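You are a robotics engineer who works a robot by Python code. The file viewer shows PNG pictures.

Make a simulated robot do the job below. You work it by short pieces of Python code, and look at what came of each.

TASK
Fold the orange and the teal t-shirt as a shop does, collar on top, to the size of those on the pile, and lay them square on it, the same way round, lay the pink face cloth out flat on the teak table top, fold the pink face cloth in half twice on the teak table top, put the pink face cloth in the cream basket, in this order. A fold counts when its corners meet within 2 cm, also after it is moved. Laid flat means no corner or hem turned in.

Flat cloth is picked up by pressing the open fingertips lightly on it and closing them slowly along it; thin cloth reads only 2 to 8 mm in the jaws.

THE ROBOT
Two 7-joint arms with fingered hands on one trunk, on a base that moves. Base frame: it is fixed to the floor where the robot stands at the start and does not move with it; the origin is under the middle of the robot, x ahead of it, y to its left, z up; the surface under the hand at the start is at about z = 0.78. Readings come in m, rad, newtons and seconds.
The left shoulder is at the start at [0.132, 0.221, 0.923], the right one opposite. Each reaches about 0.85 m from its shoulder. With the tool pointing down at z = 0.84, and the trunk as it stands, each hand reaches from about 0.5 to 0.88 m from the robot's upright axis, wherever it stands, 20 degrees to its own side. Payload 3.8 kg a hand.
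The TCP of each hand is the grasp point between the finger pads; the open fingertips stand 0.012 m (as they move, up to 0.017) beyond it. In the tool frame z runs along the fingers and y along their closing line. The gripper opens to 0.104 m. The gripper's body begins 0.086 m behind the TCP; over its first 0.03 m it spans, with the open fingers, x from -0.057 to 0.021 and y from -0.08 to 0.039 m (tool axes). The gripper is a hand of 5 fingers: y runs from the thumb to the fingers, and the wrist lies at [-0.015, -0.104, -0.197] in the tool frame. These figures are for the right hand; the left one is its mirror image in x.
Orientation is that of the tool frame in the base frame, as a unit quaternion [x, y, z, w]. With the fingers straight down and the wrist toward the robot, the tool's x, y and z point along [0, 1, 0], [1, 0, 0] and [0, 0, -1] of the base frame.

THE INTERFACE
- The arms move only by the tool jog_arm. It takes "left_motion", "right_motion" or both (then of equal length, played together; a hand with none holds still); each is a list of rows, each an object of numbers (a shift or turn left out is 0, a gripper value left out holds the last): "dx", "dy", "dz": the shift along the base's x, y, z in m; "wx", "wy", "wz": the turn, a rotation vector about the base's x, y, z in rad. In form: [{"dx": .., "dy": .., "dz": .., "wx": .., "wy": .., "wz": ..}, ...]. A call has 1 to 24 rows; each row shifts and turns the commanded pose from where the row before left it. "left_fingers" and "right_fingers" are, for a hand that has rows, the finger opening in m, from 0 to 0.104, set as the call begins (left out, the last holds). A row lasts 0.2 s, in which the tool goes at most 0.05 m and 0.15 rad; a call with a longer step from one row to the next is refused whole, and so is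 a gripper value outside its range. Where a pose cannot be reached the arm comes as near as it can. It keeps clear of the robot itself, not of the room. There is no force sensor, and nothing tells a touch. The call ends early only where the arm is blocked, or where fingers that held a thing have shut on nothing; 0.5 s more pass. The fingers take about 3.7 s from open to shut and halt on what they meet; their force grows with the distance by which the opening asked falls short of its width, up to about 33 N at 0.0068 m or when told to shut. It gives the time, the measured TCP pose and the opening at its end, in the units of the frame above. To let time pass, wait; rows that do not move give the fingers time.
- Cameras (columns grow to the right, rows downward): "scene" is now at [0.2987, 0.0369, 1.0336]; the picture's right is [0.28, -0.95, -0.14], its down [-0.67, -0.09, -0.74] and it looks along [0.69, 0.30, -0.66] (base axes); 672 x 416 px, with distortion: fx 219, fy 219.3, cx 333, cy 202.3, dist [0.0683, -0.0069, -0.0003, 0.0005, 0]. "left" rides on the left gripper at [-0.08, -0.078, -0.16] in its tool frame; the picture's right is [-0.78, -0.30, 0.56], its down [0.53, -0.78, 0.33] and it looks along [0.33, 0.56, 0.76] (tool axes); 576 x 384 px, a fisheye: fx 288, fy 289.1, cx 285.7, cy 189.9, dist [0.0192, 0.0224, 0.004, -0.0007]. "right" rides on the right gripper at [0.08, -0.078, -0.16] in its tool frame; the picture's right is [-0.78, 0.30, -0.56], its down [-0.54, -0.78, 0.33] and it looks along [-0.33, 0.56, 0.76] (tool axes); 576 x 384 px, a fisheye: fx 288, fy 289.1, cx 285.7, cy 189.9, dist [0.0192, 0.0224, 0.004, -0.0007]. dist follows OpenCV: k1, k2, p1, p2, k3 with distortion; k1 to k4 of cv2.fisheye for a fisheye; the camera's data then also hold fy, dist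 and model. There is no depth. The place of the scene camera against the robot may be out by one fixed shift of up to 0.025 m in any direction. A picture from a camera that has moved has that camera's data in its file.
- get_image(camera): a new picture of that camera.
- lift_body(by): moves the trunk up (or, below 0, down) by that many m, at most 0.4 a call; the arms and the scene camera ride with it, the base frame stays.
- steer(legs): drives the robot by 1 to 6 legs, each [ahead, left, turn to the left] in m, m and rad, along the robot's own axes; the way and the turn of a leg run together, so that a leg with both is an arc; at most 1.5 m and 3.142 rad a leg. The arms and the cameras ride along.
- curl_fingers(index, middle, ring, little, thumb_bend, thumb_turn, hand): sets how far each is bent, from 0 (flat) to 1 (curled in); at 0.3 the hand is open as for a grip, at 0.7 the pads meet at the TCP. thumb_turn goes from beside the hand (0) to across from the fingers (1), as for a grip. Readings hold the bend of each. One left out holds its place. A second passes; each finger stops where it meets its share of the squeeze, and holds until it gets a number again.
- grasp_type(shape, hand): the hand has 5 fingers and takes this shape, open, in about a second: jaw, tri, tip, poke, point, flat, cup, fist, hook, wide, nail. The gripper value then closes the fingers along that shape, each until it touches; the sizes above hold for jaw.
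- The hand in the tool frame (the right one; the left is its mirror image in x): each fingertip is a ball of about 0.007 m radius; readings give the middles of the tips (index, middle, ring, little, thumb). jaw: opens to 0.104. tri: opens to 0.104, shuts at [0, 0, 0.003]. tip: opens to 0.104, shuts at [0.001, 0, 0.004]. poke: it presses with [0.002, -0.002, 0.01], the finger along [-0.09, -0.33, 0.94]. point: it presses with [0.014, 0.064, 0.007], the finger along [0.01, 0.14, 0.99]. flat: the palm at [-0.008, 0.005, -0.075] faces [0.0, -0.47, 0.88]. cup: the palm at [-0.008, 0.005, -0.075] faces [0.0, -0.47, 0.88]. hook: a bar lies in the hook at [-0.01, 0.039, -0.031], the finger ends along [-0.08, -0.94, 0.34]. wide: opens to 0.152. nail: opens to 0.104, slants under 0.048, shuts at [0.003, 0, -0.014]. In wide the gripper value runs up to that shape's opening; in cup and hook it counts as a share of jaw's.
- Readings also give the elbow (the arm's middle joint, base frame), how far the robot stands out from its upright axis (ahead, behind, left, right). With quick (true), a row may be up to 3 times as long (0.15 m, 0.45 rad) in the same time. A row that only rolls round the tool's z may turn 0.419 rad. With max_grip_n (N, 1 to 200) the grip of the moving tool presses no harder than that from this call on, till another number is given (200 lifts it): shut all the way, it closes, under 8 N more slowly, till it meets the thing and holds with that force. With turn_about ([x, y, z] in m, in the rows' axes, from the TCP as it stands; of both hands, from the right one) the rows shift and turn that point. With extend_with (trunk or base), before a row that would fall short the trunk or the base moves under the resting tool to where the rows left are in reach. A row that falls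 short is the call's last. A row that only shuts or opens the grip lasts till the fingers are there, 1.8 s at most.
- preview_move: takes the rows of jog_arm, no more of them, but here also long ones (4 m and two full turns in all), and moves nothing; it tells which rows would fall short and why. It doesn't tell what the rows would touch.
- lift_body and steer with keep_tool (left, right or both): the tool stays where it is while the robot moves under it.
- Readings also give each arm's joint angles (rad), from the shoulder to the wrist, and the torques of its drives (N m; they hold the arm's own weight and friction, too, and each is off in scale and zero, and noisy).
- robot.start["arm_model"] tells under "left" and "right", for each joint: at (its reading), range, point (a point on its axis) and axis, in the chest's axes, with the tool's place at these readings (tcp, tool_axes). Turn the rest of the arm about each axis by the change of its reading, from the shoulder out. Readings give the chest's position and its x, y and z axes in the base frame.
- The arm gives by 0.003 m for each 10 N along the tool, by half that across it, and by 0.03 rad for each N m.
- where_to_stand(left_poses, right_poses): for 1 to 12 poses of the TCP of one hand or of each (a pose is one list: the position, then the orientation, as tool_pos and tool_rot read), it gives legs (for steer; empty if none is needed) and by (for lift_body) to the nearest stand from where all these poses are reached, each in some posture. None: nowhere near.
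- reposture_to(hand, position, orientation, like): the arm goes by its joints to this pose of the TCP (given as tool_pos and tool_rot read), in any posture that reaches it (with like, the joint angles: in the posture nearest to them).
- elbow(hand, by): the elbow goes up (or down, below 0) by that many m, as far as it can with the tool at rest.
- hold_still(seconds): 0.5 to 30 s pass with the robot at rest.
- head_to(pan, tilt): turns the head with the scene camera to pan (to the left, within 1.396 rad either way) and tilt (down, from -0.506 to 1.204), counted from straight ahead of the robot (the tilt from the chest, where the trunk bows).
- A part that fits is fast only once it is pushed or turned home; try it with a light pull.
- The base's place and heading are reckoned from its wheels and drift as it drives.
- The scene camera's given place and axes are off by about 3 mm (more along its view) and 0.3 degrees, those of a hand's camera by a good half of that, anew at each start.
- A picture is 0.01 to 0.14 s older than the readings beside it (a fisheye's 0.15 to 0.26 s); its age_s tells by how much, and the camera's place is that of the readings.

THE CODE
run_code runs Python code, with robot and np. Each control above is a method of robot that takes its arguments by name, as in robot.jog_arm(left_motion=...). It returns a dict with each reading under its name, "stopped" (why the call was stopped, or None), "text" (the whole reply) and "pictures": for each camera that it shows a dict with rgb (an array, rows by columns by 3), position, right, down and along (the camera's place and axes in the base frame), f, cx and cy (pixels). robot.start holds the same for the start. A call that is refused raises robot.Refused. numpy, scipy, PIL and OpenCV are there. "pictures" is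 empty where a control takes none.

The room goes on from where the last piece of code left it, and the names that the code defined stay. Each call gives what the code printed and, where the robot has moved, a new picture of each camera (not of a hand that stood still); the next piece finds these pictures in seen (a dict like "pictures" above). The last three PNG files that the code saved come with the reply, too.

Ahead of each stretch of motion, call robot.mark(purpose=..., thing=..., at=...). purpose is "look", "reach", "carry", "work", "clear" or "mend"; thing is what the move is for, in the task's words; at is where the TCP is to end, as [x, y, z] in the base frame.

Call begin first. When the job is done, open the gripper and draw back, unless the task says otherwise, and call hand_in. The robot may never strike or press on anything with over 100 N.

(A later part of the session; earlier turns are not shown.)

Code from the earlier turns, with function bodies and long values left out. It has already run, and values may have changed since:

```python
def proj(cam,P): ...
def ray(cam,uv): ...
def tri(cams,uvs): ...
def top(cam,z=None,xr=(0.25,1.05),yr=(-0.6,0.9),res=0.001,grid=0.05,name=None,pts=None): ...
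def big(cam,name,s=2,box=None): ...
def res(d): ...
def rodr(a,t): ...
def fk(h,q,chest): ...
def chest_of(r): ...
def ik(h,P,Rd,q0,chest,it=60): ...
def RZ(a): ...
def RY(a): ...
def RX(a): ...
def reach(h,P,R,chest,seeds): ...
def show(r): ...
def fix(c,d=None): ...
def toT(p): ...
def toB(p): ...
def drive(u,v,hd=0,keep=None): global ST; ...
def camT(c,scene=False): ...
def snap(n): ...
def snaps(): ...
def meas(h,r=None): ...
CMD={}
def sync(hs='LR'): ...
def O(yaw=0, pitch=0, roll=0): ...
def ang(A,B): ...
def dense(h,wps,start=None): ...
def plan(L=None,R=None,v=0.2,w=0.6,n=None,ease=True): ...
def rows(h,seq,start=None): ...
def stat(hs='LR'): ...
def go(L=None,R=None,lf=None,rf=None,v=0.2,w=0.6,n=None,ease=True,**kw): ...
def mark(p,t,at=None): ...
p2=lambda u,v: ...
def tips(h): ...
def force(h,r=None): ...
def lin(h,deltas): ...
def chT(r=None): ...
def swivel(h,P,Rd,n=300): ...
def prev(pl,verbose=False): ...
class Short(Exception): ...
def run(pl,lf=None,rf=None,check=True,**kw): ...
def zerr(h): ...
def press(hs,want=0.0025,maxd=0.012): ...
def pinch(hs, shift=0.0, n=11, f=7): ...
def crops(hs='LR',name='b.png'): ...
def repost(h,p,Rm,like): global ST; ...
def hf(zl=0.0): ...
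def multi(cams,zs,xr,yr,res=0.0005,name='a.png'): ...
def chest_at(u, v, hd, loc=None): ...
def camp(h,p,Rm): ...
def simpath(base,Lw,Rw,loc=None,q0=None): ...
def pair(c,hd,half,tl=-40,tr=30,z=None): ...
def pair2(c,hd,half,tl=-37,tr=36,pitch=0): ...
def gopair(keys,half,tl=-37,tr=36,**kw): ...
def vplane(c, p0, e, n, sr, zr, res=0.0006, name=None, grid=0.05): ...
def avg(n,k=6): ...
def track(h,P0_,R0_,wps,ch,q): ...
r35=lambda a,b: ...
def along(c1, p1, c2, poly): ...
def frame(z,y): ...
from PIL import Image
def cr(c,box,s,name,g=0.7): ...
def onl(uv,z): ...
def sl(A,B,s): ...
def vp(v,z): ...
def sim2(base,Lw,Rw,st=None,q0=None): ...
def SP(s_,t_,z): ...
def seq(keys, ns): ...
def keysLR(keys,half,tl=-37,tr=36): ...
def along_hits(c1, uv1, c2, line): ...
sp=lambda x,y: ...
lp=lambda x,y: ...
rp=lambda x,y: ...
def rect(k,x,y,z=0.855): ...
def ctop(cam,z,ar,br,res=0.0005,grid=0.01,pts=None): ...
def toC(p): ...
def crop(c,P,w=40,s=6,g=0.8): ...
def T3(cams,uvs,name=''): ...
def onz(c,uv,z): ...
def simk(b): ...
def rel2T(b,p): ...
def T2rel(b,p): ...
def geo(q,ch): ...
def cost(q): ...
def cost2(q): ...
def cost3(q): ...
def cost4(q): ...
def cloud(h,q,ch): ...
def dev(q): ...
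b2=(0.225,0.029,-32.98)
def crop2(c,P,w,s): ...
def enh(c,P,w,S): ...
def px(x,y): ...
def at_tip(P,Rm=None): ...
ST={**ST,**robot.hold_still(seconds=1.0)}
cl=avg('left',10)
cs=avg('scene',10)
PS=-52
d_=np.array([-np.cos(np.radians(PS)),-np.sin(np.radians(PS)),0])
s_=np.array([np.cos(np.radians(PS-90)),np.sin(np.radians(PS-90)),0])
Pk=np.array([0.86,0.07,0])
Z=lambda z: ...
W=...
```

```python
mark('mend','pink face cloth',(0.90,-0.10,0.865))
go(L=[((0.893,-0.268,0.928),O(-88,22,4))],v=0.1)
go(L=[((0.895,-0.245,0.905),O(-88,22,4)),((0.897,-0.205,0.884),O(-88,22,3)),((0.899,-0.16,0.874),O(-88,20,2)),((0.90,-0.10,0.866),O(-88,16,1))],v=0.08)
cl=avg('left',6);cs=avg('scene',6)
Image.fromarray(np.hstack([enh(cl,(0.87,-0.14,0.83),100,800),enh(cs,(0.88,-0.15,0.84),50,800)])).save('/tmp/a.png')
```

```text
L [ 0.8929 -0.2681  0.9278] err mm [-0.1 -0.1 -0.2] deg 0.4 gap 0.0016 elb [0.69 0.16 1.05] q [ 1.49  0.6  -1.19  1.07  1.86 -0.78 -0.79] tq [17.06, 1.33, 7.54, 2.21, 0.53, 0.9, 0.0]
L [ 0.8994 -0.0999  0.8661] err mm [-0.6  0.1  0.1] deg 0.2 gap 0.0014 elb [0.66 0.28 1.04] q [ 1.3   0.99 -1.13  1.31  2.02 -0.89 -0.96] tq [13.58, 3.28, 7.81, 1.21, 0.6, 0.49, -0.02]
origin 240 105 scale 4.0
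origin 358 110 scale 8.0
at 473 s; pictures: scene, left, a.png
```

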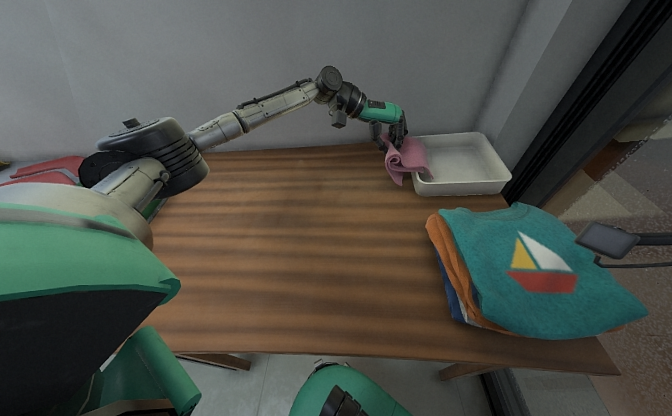

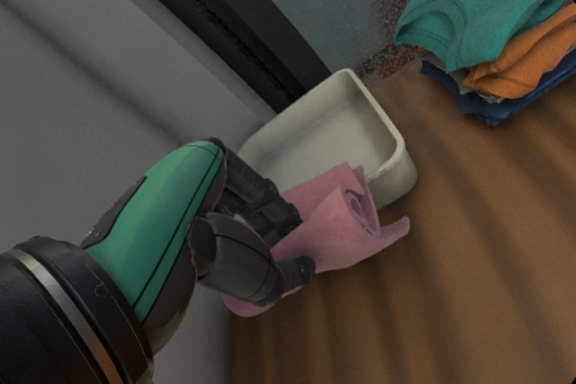

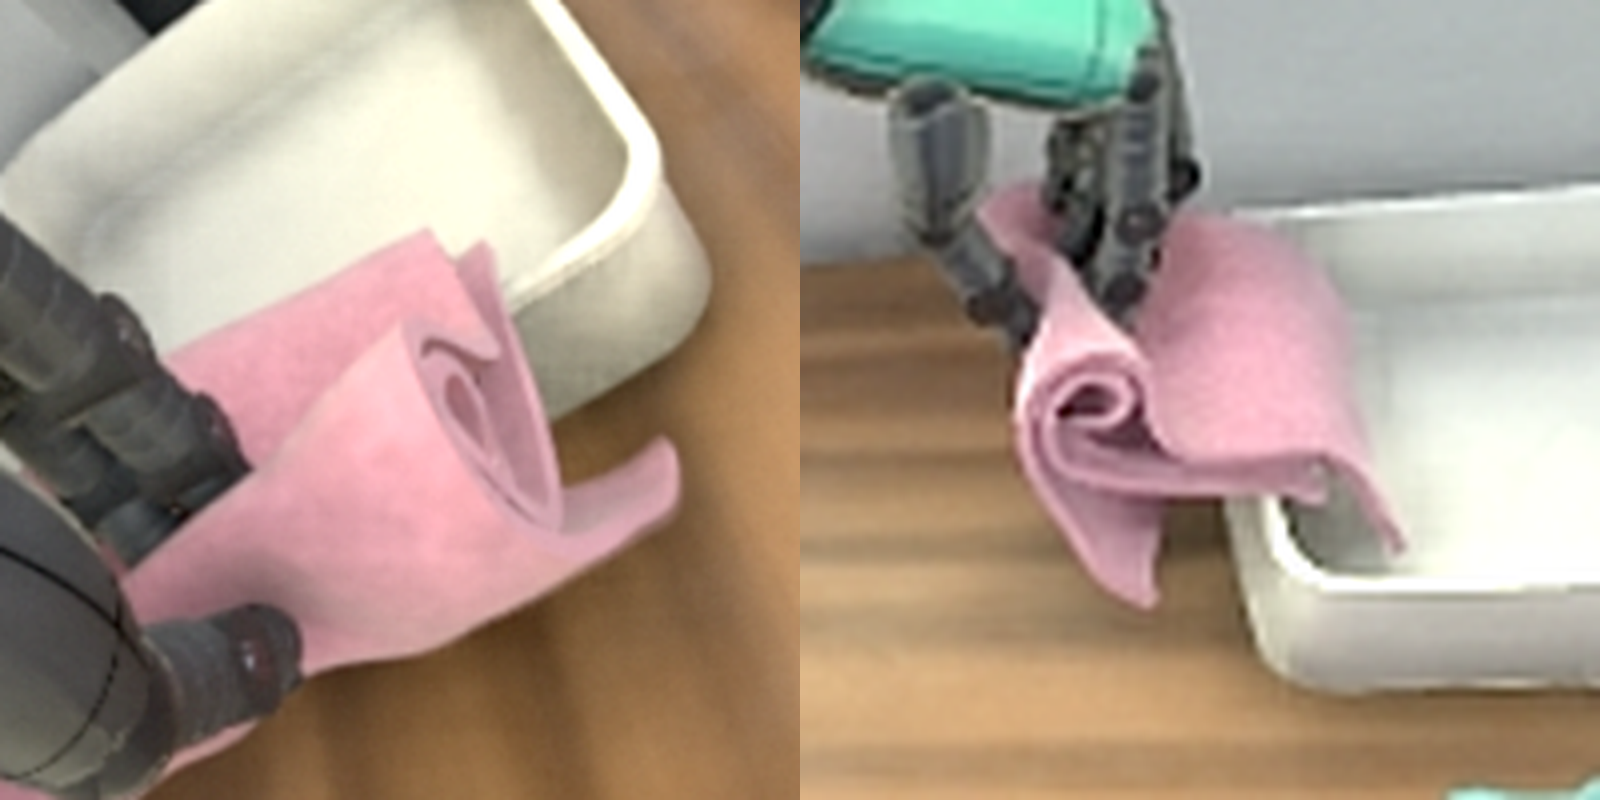

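```python
mark('mend','pink face cloth',(0.86,0.07,0.815))
go(L=[((0.901,-0.065,0.845),O(-88,12,0)),((0.899,-0.015,0.828),O(-82,7,0)),((0.885,0.032,0.82),O(-68,3,0)),((0.86,0.07,0.817),O(PS,0,0))],v=0.09)
cl=avg('left',6);cs=avg('scene',6)
Image.fromarray(np.hstack([enh(cl,(0.87,0.03,0.80),110,800),enh(cs,(0.89,0.03,0.80),45,800)])).save('/tmp/a.png')
```

```text
L [0.8592 0.0703 0.8169] err mm [-0.8  0.3 -0.1] deg 0.3 gap 0.0 elb [0.59 0.4  1.09] q [ 1.18  1.51 -1.25  1.86  1.44 -0.7   0.03] tq [8.09, 6.02, 7.73, 0.24, 0.05, 0.59, 0.02]
origin 193 83 scale 3.6363636363636362
origin 296 128 scale 8.88888888888889
at 476 s; pictures: scene, left, a.png
```

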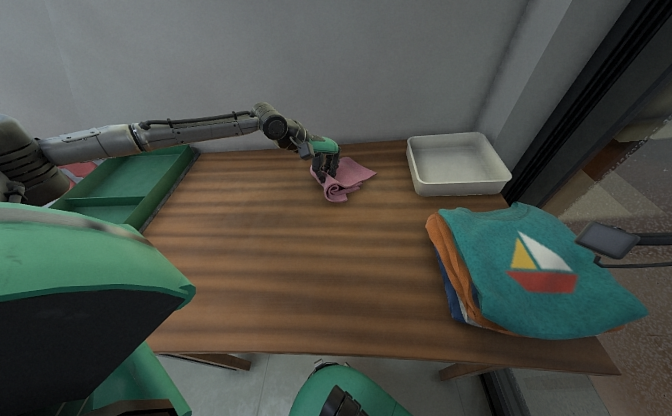

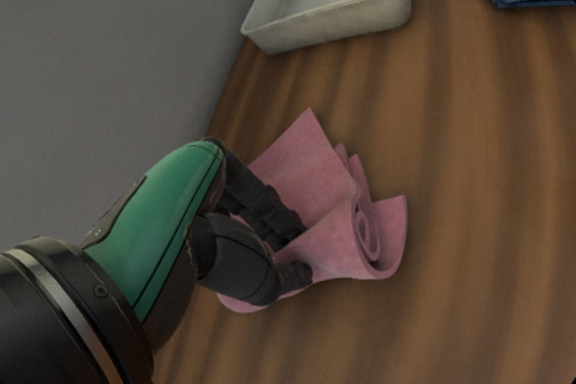

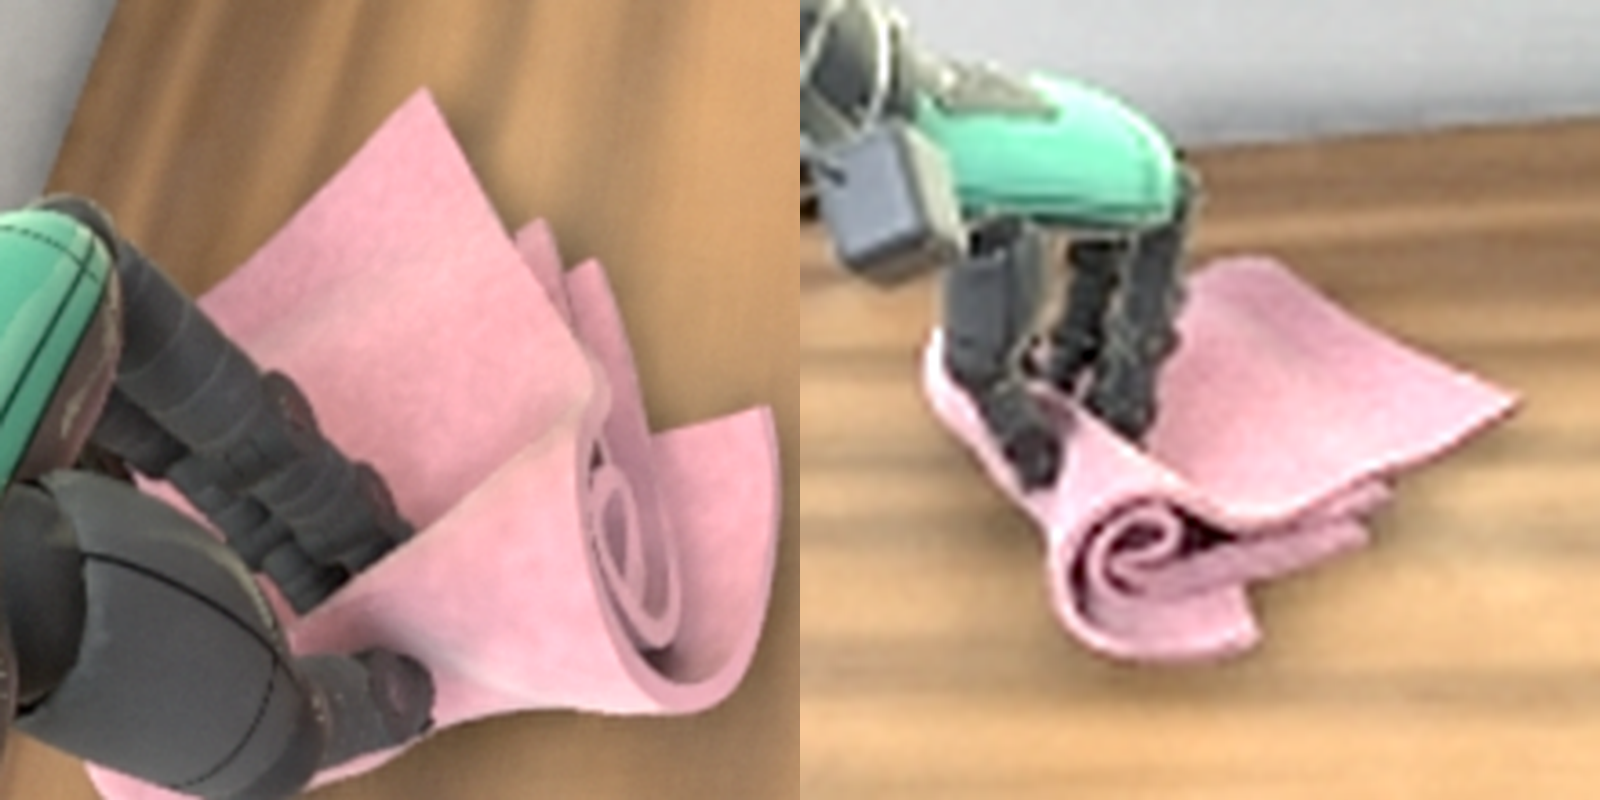

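```python
Rs=O(PS,0,0);p0=CMD['L'][0].copy()
mark('mend','pink face cloth',p0-0.03*d_+Z(0.06))
run(seq({'L':[(p0+0.014*d_+Z(0.002),Rs),(p0+0.03*d_+Z(0.02),Rs),(p0+0.01*d_+Z(0.058),Rs),(p0-0.03*d_+Z(0.062),O(PS,-3,0))]},[6,3,3,2]),lf=0.045)
cl=avg('left',6);cs=avg('scene',6)
Image.fromarray(np.hstack([enh(cl,(0.88,0.03,0.79),110,800),enh(cs,(0.89,0.03,0.80),45,800)])).save('/tmp/a.png')
Image.fromarray(np.hstack([top(c,0.786,(0.76,1.03),(-0.1,0.17),0.0004,0.02) for c in (cl,cs)])).save('/tmp/b.png')
```

```text
L [0.8781 0.046  0.8791] err mm [-0.4 -0.3  0.1] deg 0.4 gap 0.0439 elb [0.61 0.38 1.09] q [ 1.34  1.4  -1.19  1.78  1.47 -0.97  0.04] tq [9.33, 4.62, 8.17, 0.44, -0.15, 0.74, 0.05]
origin 231 128 scale 3.6363636363636362
origin 296 128 scale 8.88888888888889
at 480 s; pictures: scene, left, a.png, b.png
```

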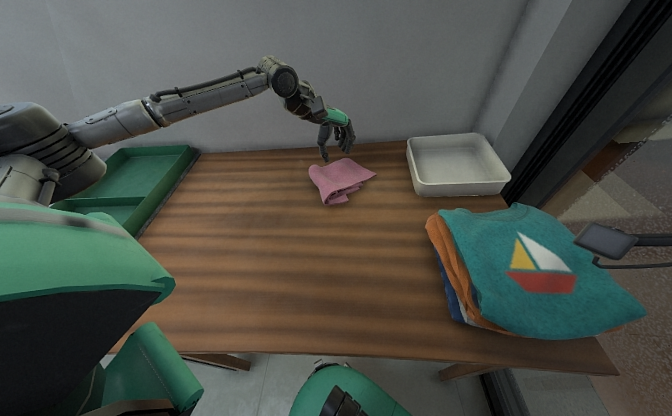

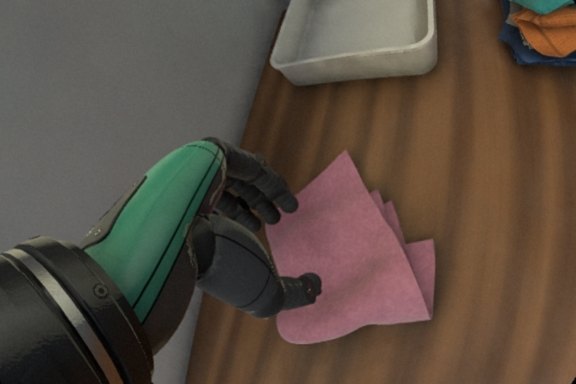

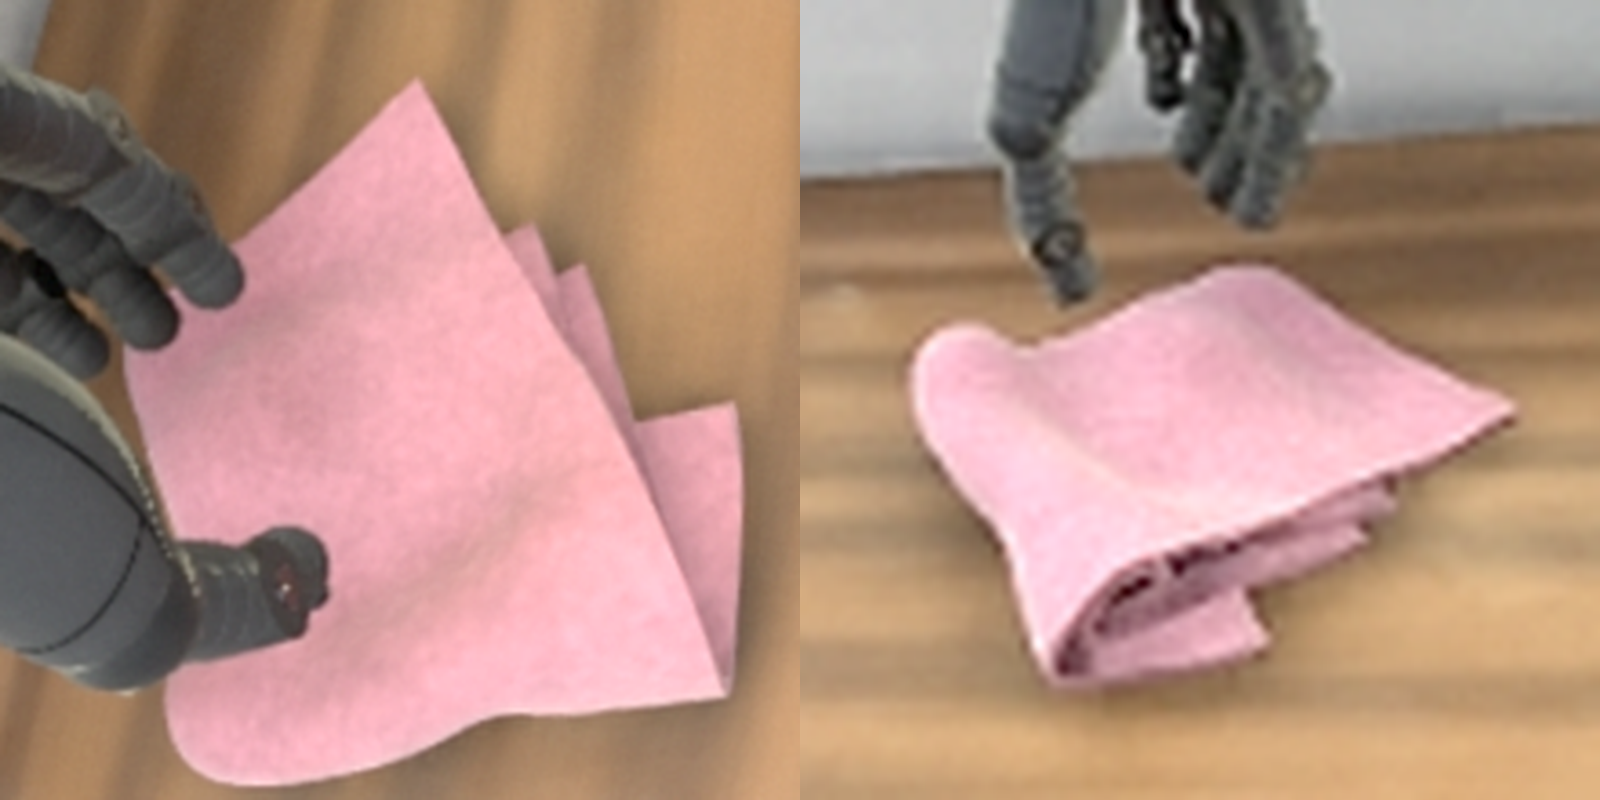

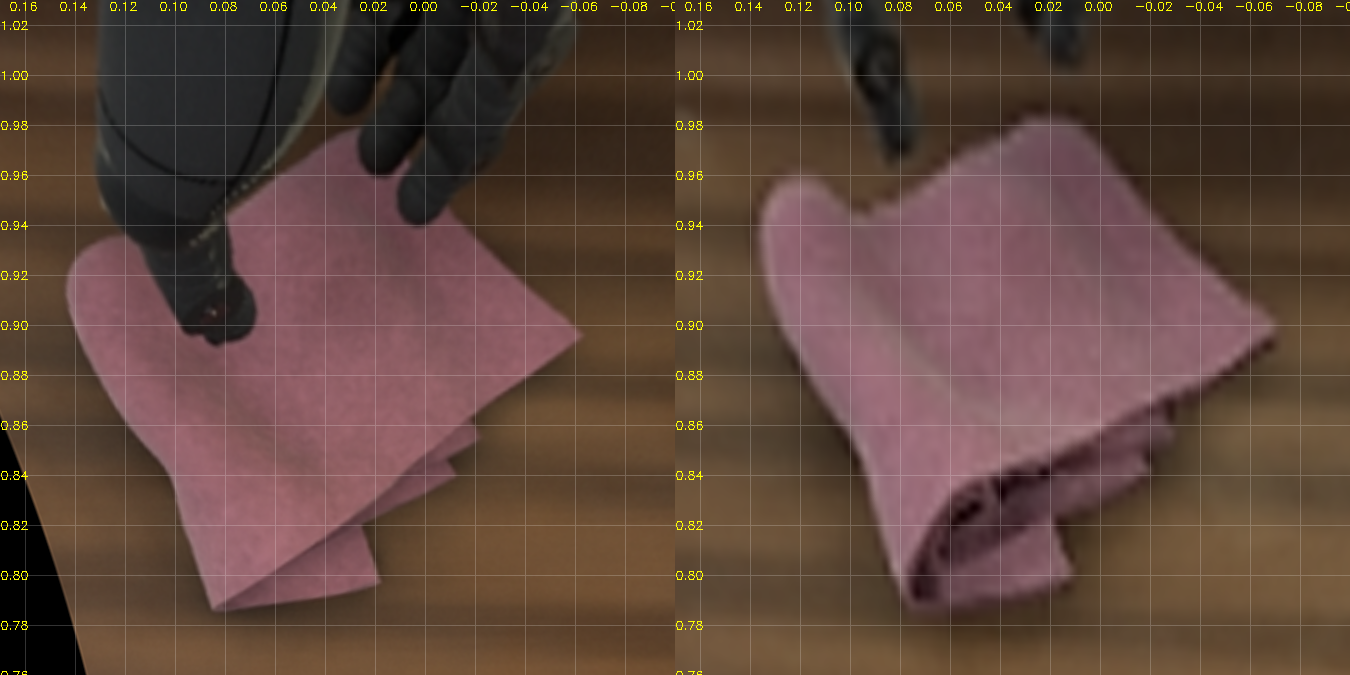

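```python
def P1pose(E,yaw,z,pitch=-4,out=0.010,op=0.045,roll=0):
    n=np.array([np.cos(np.radians(yaw)),np.sin(np.radians(yaw)),0])
    return np.r_[E[:2],z]+(out-(op/2+0.0075))*n,O(yaw,pitch,roll)
YO=-44;E=np.array([0.935,-0.018])
pp,Ro=P1pose(E,YO,0.79)
mark('mend','pink face cloth',pp)
go(L=[(pp+Z(0.028),Ro)],lf=0.045,v=0.12)
tp=tips('L');print(tp.round(4))
cl=avg('left',6);cs=avg('scene',6)
Image.fromarray(np.hstack([top(c,0.786,(0.83,1.0),(-0.09,0.08),0.0003,0.01,pts=tp) for c in (cl,cs)])).save('/tmp/b.png')
```

```text
L [ 0.9204 -0.0034  0.8181] err mm [-0.2  0.7  0.1] deg 0.1 gap 0.0439 elb [0.65 0.32 1.05] q [ 1.3   1.13 -1.23  1.53  1.27 -0.93  0.22] tq [11.85, 4.59, 7.99, 1.28, -0.21, 0.72, 0.05]
[[ 0.9371 -0.0284  0.8124]
 [ 0.9493 -0.0163  0.812 ]
 [ 0.9617 -0.0055  0.8149]
 [ 0.9734  0.0044  0.8281]
 [ 0.899   0.0175  0.8174]]
at 481 s; pictures: scene, left, b.png
```

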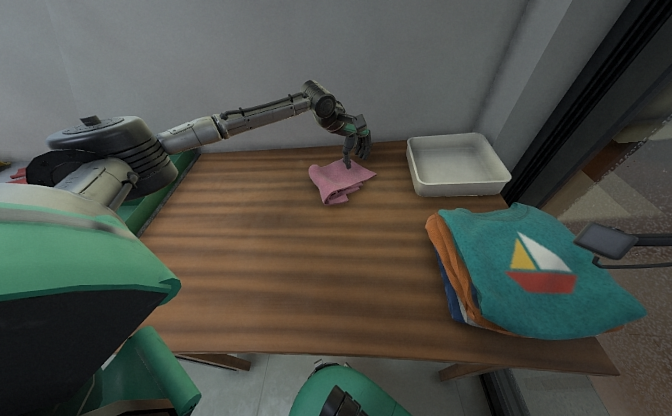

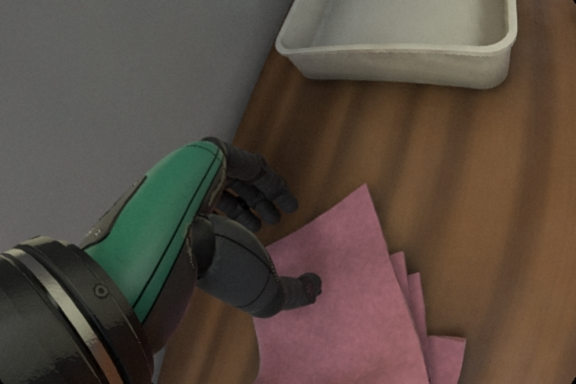

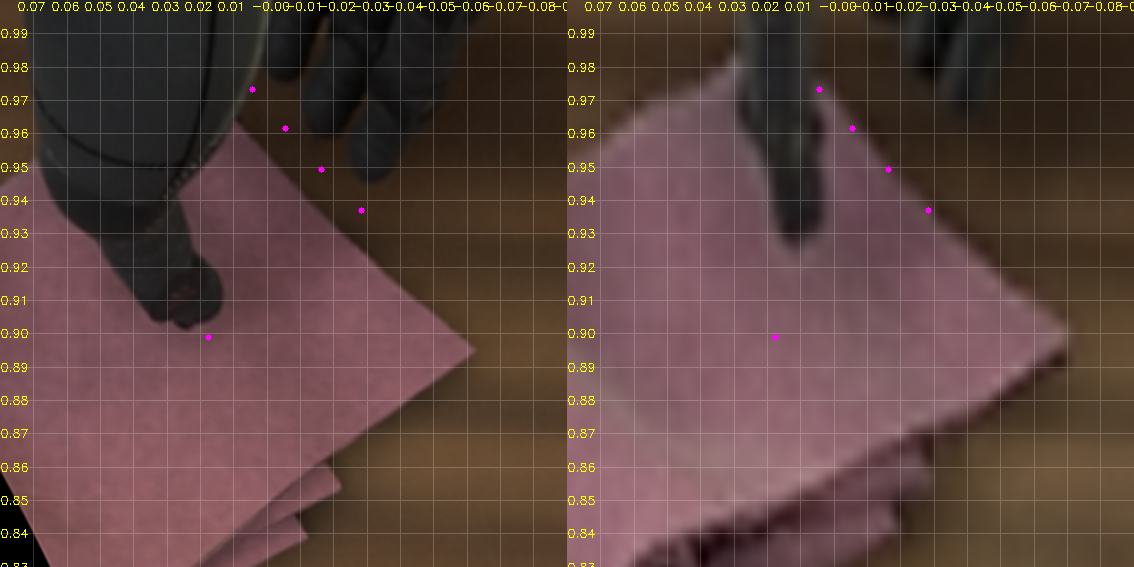

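```python
Ro=O(YO,-5,0)
run(seq({'L':[(pp+Z(0.008),Ro),(pp+Z(0.0005),Ro)]},[2,2]),check=False)
press('L',want=0.0026,maxd=0.005)
print(tips('L').round(4))
cl=avg('left',4);cs=avg('scene',6)
Image.fromarray(np.hstack([enh(cl,(0.91,0.0,0.79),80,700),enh(cs,(0.90,0.0,0.80),35,700)])).save('/tmp/a.png')
```

```text
L [ 0.9204 -0.0043  0.7938] err mm [-0.2 -0.2  3.3] deg 0.3 gap 0.0446 elb [0.65 0.31 1.05] q [ 1.27  1.1  -1.24  1.49  1.25 -0.9   0.21] tq [10.24, 3.43, 5.65, 0.43, -0.14, 0.32, -0.07]
L [ 0.9204 -0.0043  0.7938] err mm [-0.2 -0.2  3.3] deg 0.3 gap 0.0446 elb [0.65 0.31 1.05] q [ 1.27  1.1  -1.24  1.49  1.25 -0.9   0.21] tq [10.24, 3.43, 5.65, 0.43, -0.14, 0.32, -0.07]
[[ 0.937  -0.0292  0.7876]
 [ 0.9492 -0.0171  0.7873]
 [ 0.9616 -0.0063  0.7903]
 [ 0.9734  0.0033  0.8034]
 [ 0.8981  0.0184  0.7933]]
origin 222 175 scale 4.375
origin 316 135 scale 10.0
at 482 s; pictures: scene, left, a.png
```

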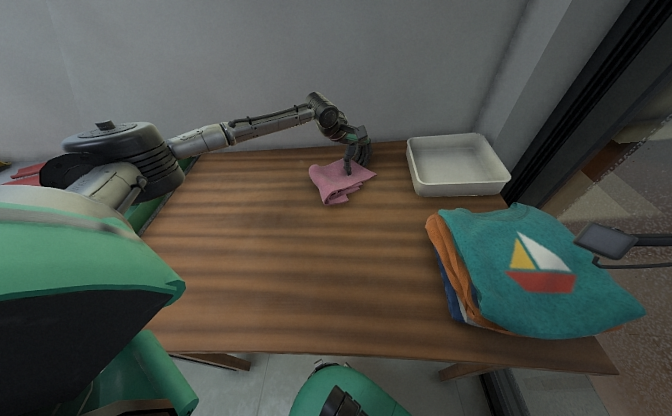

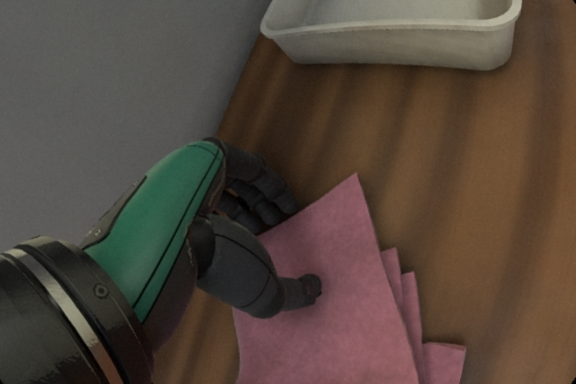

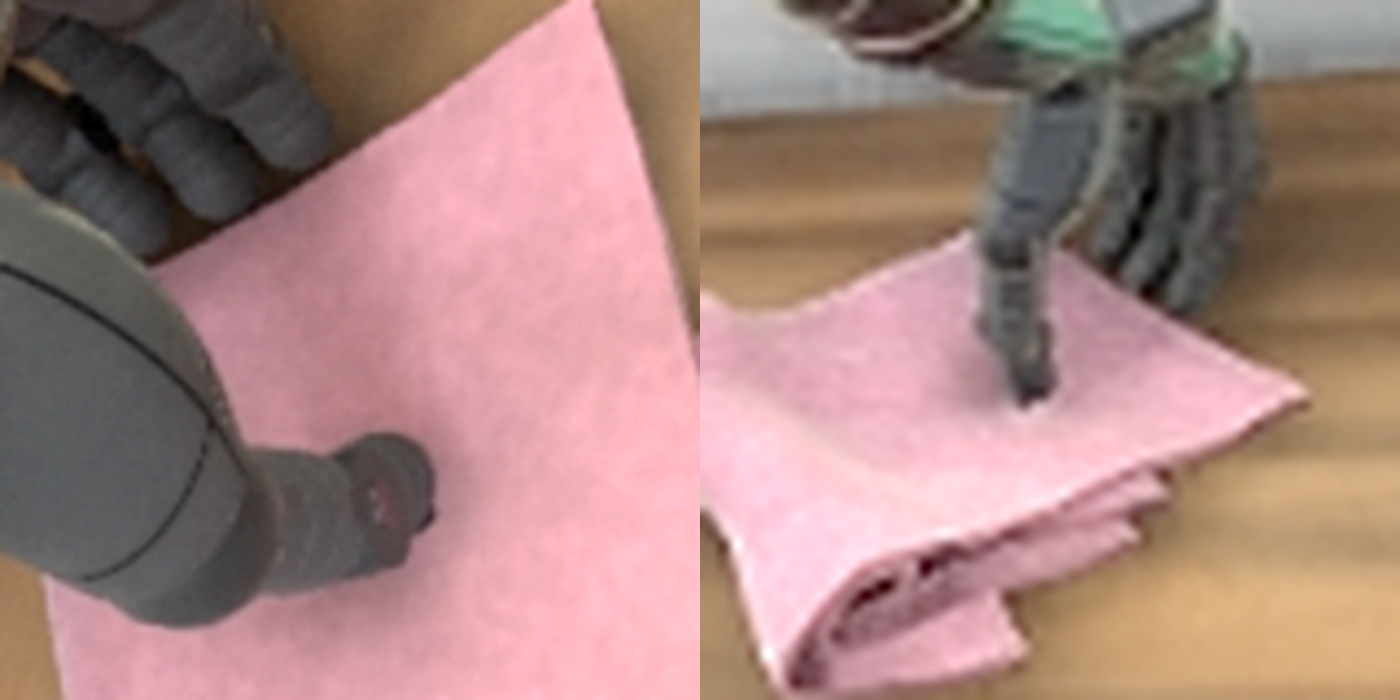

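```python
def closeP1(yaw,p_start,p_end,shift=0.014,f=7,roll=0,dz=0.0):
    p0=CMD['L'][0].copy();n=np.array([np.cos(np.radians(yaw)),np.sin(np.radians(yaw)),0])
    w=[0,0.04,0.1,0.2,0.32,0.47,0.63,0.8,1]
    ks=[(p0-n*shift*k/9+Z(dz*k/9),O(yaw,p_start+(p_end-p_start)*w[k-1],roll)) for k in range(1,10)];ks+=[ks[-1]]*4
    run({'L':ks},lf=0,max_grip_n=f,check=False);print(ST['left_fingertips']);return CMD['L'][0].copy(),n
mark('mend','pink face cloth',pp+Z(0.07))
p1,n_=closeP1(YO,-5,-10)
run(seq({'L':[(p1+Z(0.008),O(YO,-10)),(p1-0.004*n_+Z(0.02),O(YO,-8)),(p1-0.035*n_+Z(0.07),O(YO,-4))]},[2,2,5]),check=False)
print(ST['left_fingertips'])
cl=avg('left',4);cs=avg('scene',6)
Image.fromarray(np.hstack([enh(cl,(0.87,0.03,0.82),100,700),enh(cs,(0.88,0.03,0.82),42,700)])).save('/tmp/a.png')
```

```text
L [0.91   0.0058 0.7928] err mm [-0.5  0.2  2.3] deg 0.4 gap 0.0005 elb [0.66 0.31 1.05] q [ 1.33  1.1  -1.3   1.48  1.3  -0.98  0.2 ] tq [11.16, 3.61, 6.34, 0.69, -0.22, 0.52, -0.01]
[[-0.0062, -0.0017, 0.0011], [0.0108, -0.0005, 0.0041], [0.0274, -0.0011, 0.0006], [0.0414, 0.0018, -0.0114], [0.0004, -0.0216, 0.0031]]
L [0.885 0.03  0.861] err mm [-0.4  0.1  0.5] deg 0.6 gap 0.0 elb [0.63 0.36 1.08] q [ 1.34  1.32 -1.22  1.76  1.32 -0.99  0.26] tq [10.65, 4.28, 8.3, 0.23, -0.11, 0.55, -0.03]
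[[-0.0062, -0.0017, 0.0011], [0.0126, 0.0, 0.0039], [0.0274, -0.0011, 0.0006], [0.0414, 0.0018, -0.0114], [0.0012, -0.0202, 0.0028]]
origin 233 155 scale 3.5
origin 298 128 scale 8.333333333333334
at 487 s; pictures: scene, left, a.png
```

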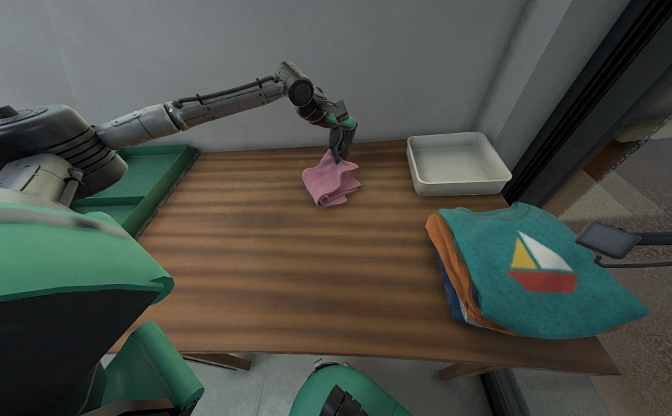

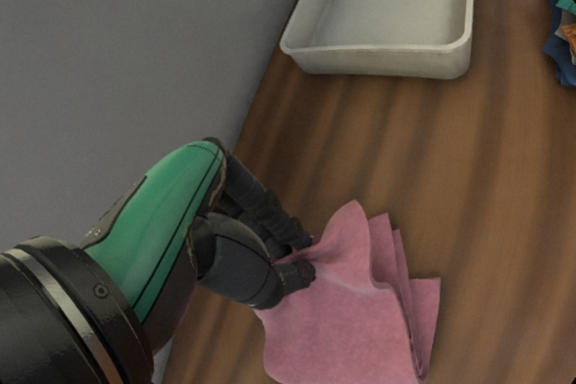

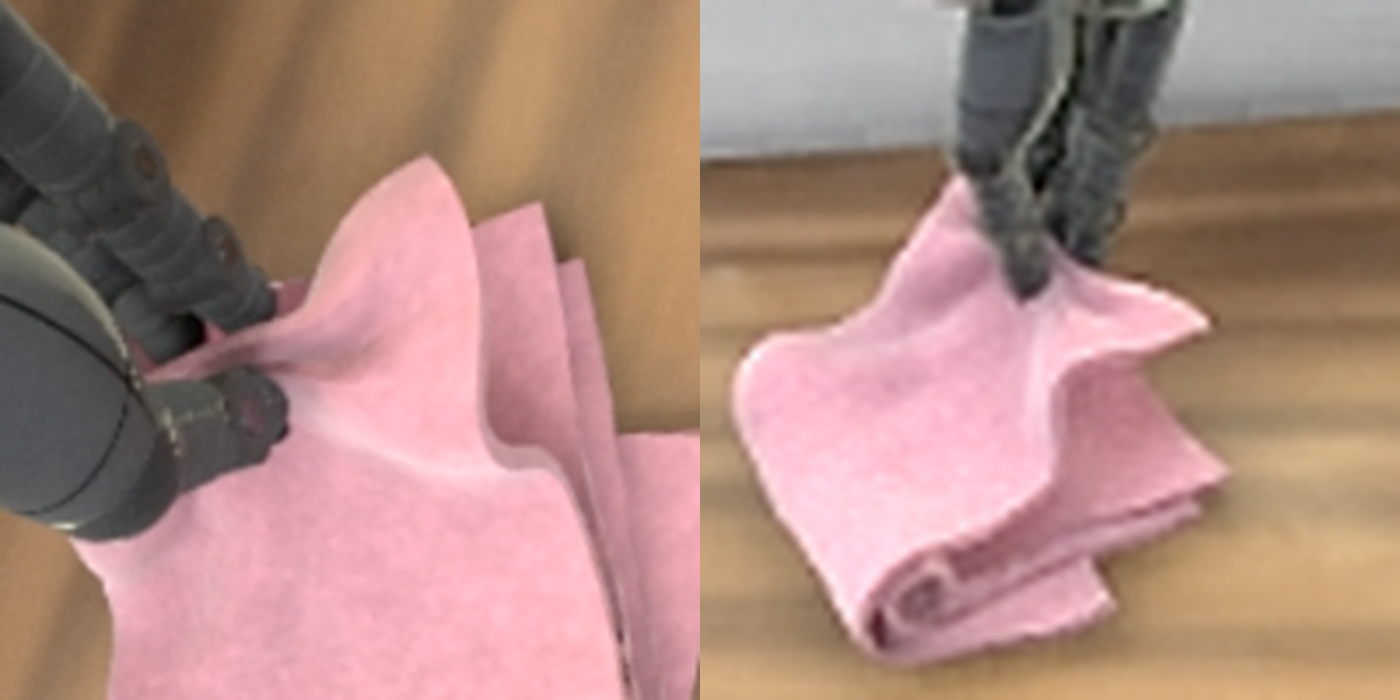

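```python
mark('mend','pink face cloth',p1-0.125*n_+Z(0.18))
go(L=[(p1-0.08*n_+Z(0.13),O(YO-2,-2)),(p1-0.125*n_+Z(0.18),O(YO-4,0))],v=0.1)
print(ST['left_fingertips'])
cl=avg('left',4);cs=avg('scene',6)
Image.fromarray(np.hstack([enh(cl,(0.82,0.07,0.87),100,700),enh(cs,(0.83,0.08,0.87),55,700)])).save('/tmp/a.png')
```

```text
L [0.8209 0.0928 0.9704] err mm [ 0.2  0.4 -0.1] deg 0.6 gap 0.0 elb [0.55 0.43 1.13] q [ 1.42  1.7  -1.08  2.07  1.6  -1.06  0.13] tq [5.93, 3.19, 7.49, -1.09, -0.03, 0.76, -0.05]
[[-0.0062, -0.0017, 0.0011], [0.0126, 0.0, 0.0039], [0.0274, -0.0011, 0.0006], [0.0414, 0.0018, -0.0114], [-0.0002, -0.0195, 0.0026]]
origin 253 138 scale 3.5
origin 263 113 scale 6.363636363636363
at 490 s; pictures: scene, left, a.png
```

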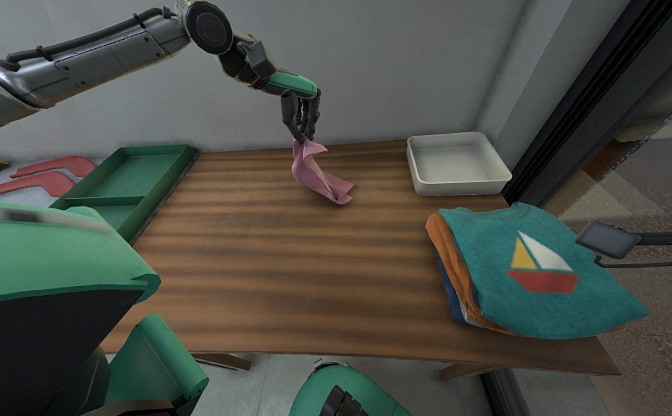

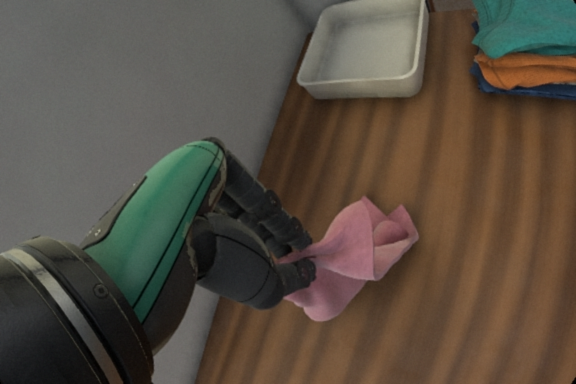

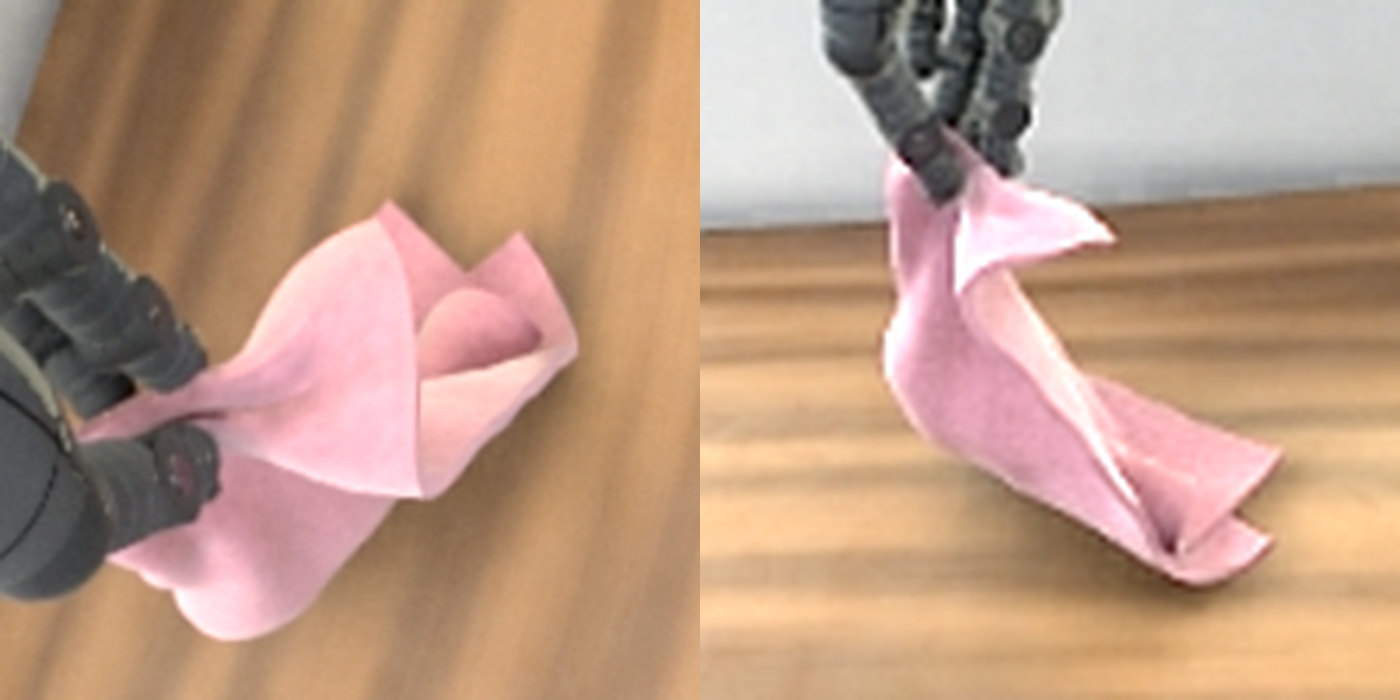

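```python
mark('mend','pink face cloth',(0.705,0.235,0.815))
go(L=[((0.785,0.14,0.935),O(-52,0)),((0.745,0.19,0.87),O(-56,0)),((0.705,0.24,0.818),O(-57,0))],v=0.1)
cl=avg('left',4);cs=avg('scene',6)
Image.fromarray(np.hstack([enh(cl,(0.76,0.14,0.79),130,700),enh(cs,(0.78,0.13,0.80),65,700)])).save('/tmp/a.png')
```

```text
L [0.705  0.2406 0.8177] err mm [-0.   0.6 -0.3] deg 0.6 gap 0.0 elb [0.39 0.47 1.15] q [ 1.47  2.28 -1.74  2.26  1.92 -0.6  -0.74] tq [-0.66, 2.68, 6.28, 0.15, 0.23, 0.52, 0.03]
origin 145 9 scale 2.6923076923076925
origin 237 138 scale 5.384615384615385
at 493 s; pictures: scene, left, a.png
```

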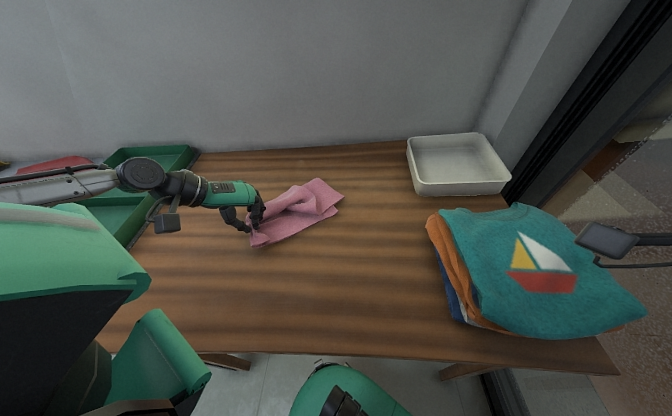

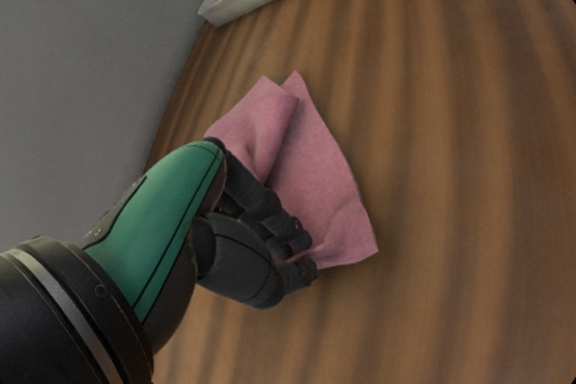

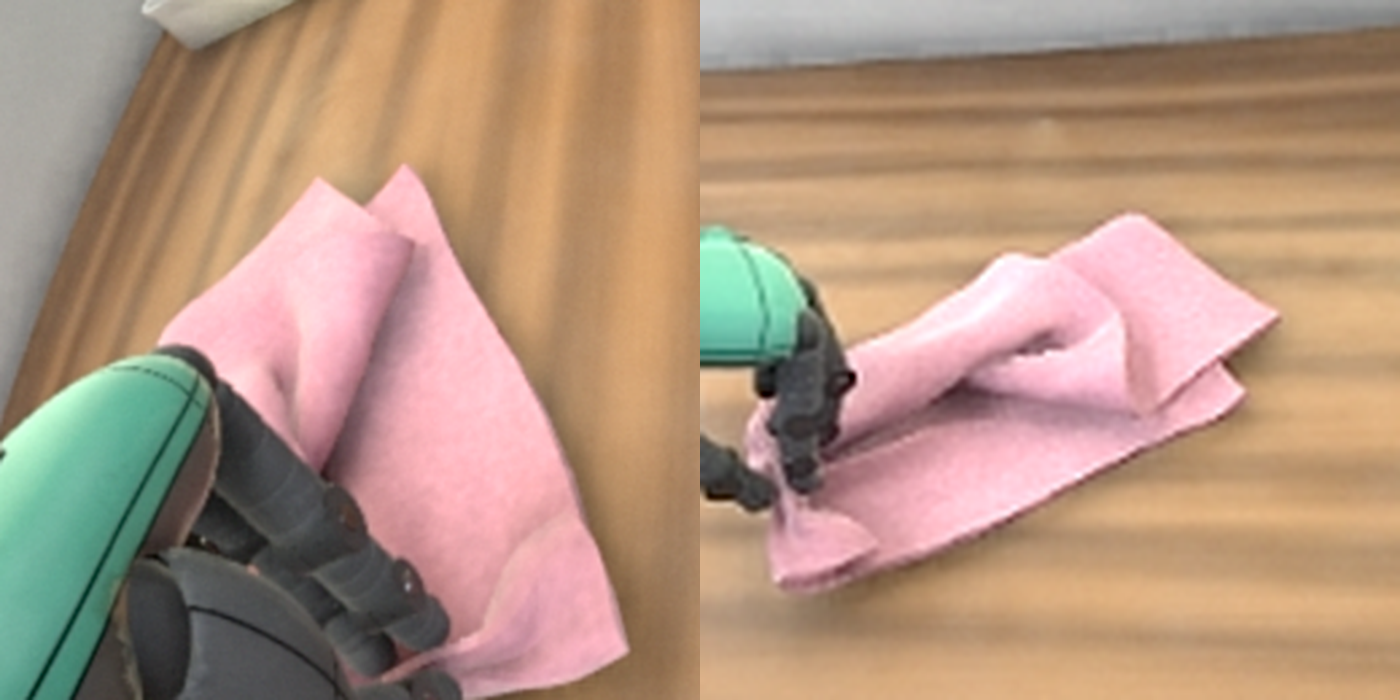

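```python
Rs=O(-57,0);p0=CMD['L'][0].copy();d_=-np.array([np.cos(np.radians(-57)),np.sin(np.radians(-57)),0])
mark('mend','pink face cloth',p0+Z(0.09))
run(seq({'L':[(p0+0.002*d_,Rs),(p0+0.022*d_+Z(0.002),Rs),(p0+0.045*d_+Z(0.012),Rs),(p0+0.045*d_+Z(0.045),Rs),(p0+0.02*d_+np.array([0.03,0.02,0.09]),O(-57,0))]},[2,6,3,2,4]),lf=0.048)
cl=avg('left',6);cs=avg('scene',8)
Image.fromarray(np.hstack([enh(cl,(0.78,0.16,0.79),130,800),enh(cs,(0.78,0.14,0.80),65,800)])).save('/tmp/a.png')
Image.fromarray(np.hstack([top(c,0.786,(0.60,0.96),(-0.04,0.34),0.0005,0.02) for c in (cl,cs)])).save('/tmp/b.png')
```

```text
L [0.724  0.2764 0.9075] err mm [-0.1 -0.3 -0.5] deg 0.4 gap 0.0466 elb [0.37 0.47 1.16] q [ 1.5   2.36 -1.48  2.18  2.12 -0.9  -0.81] tq [-1.33, 2.68, 6.75, -0.86, 0.34, 0.53, 0.01]
origin 190 32 scale 3.076923076923077
origin 233 138 scale 6.153846153846154
at 498 s; pictures: scene, left, a.png, b.png
```

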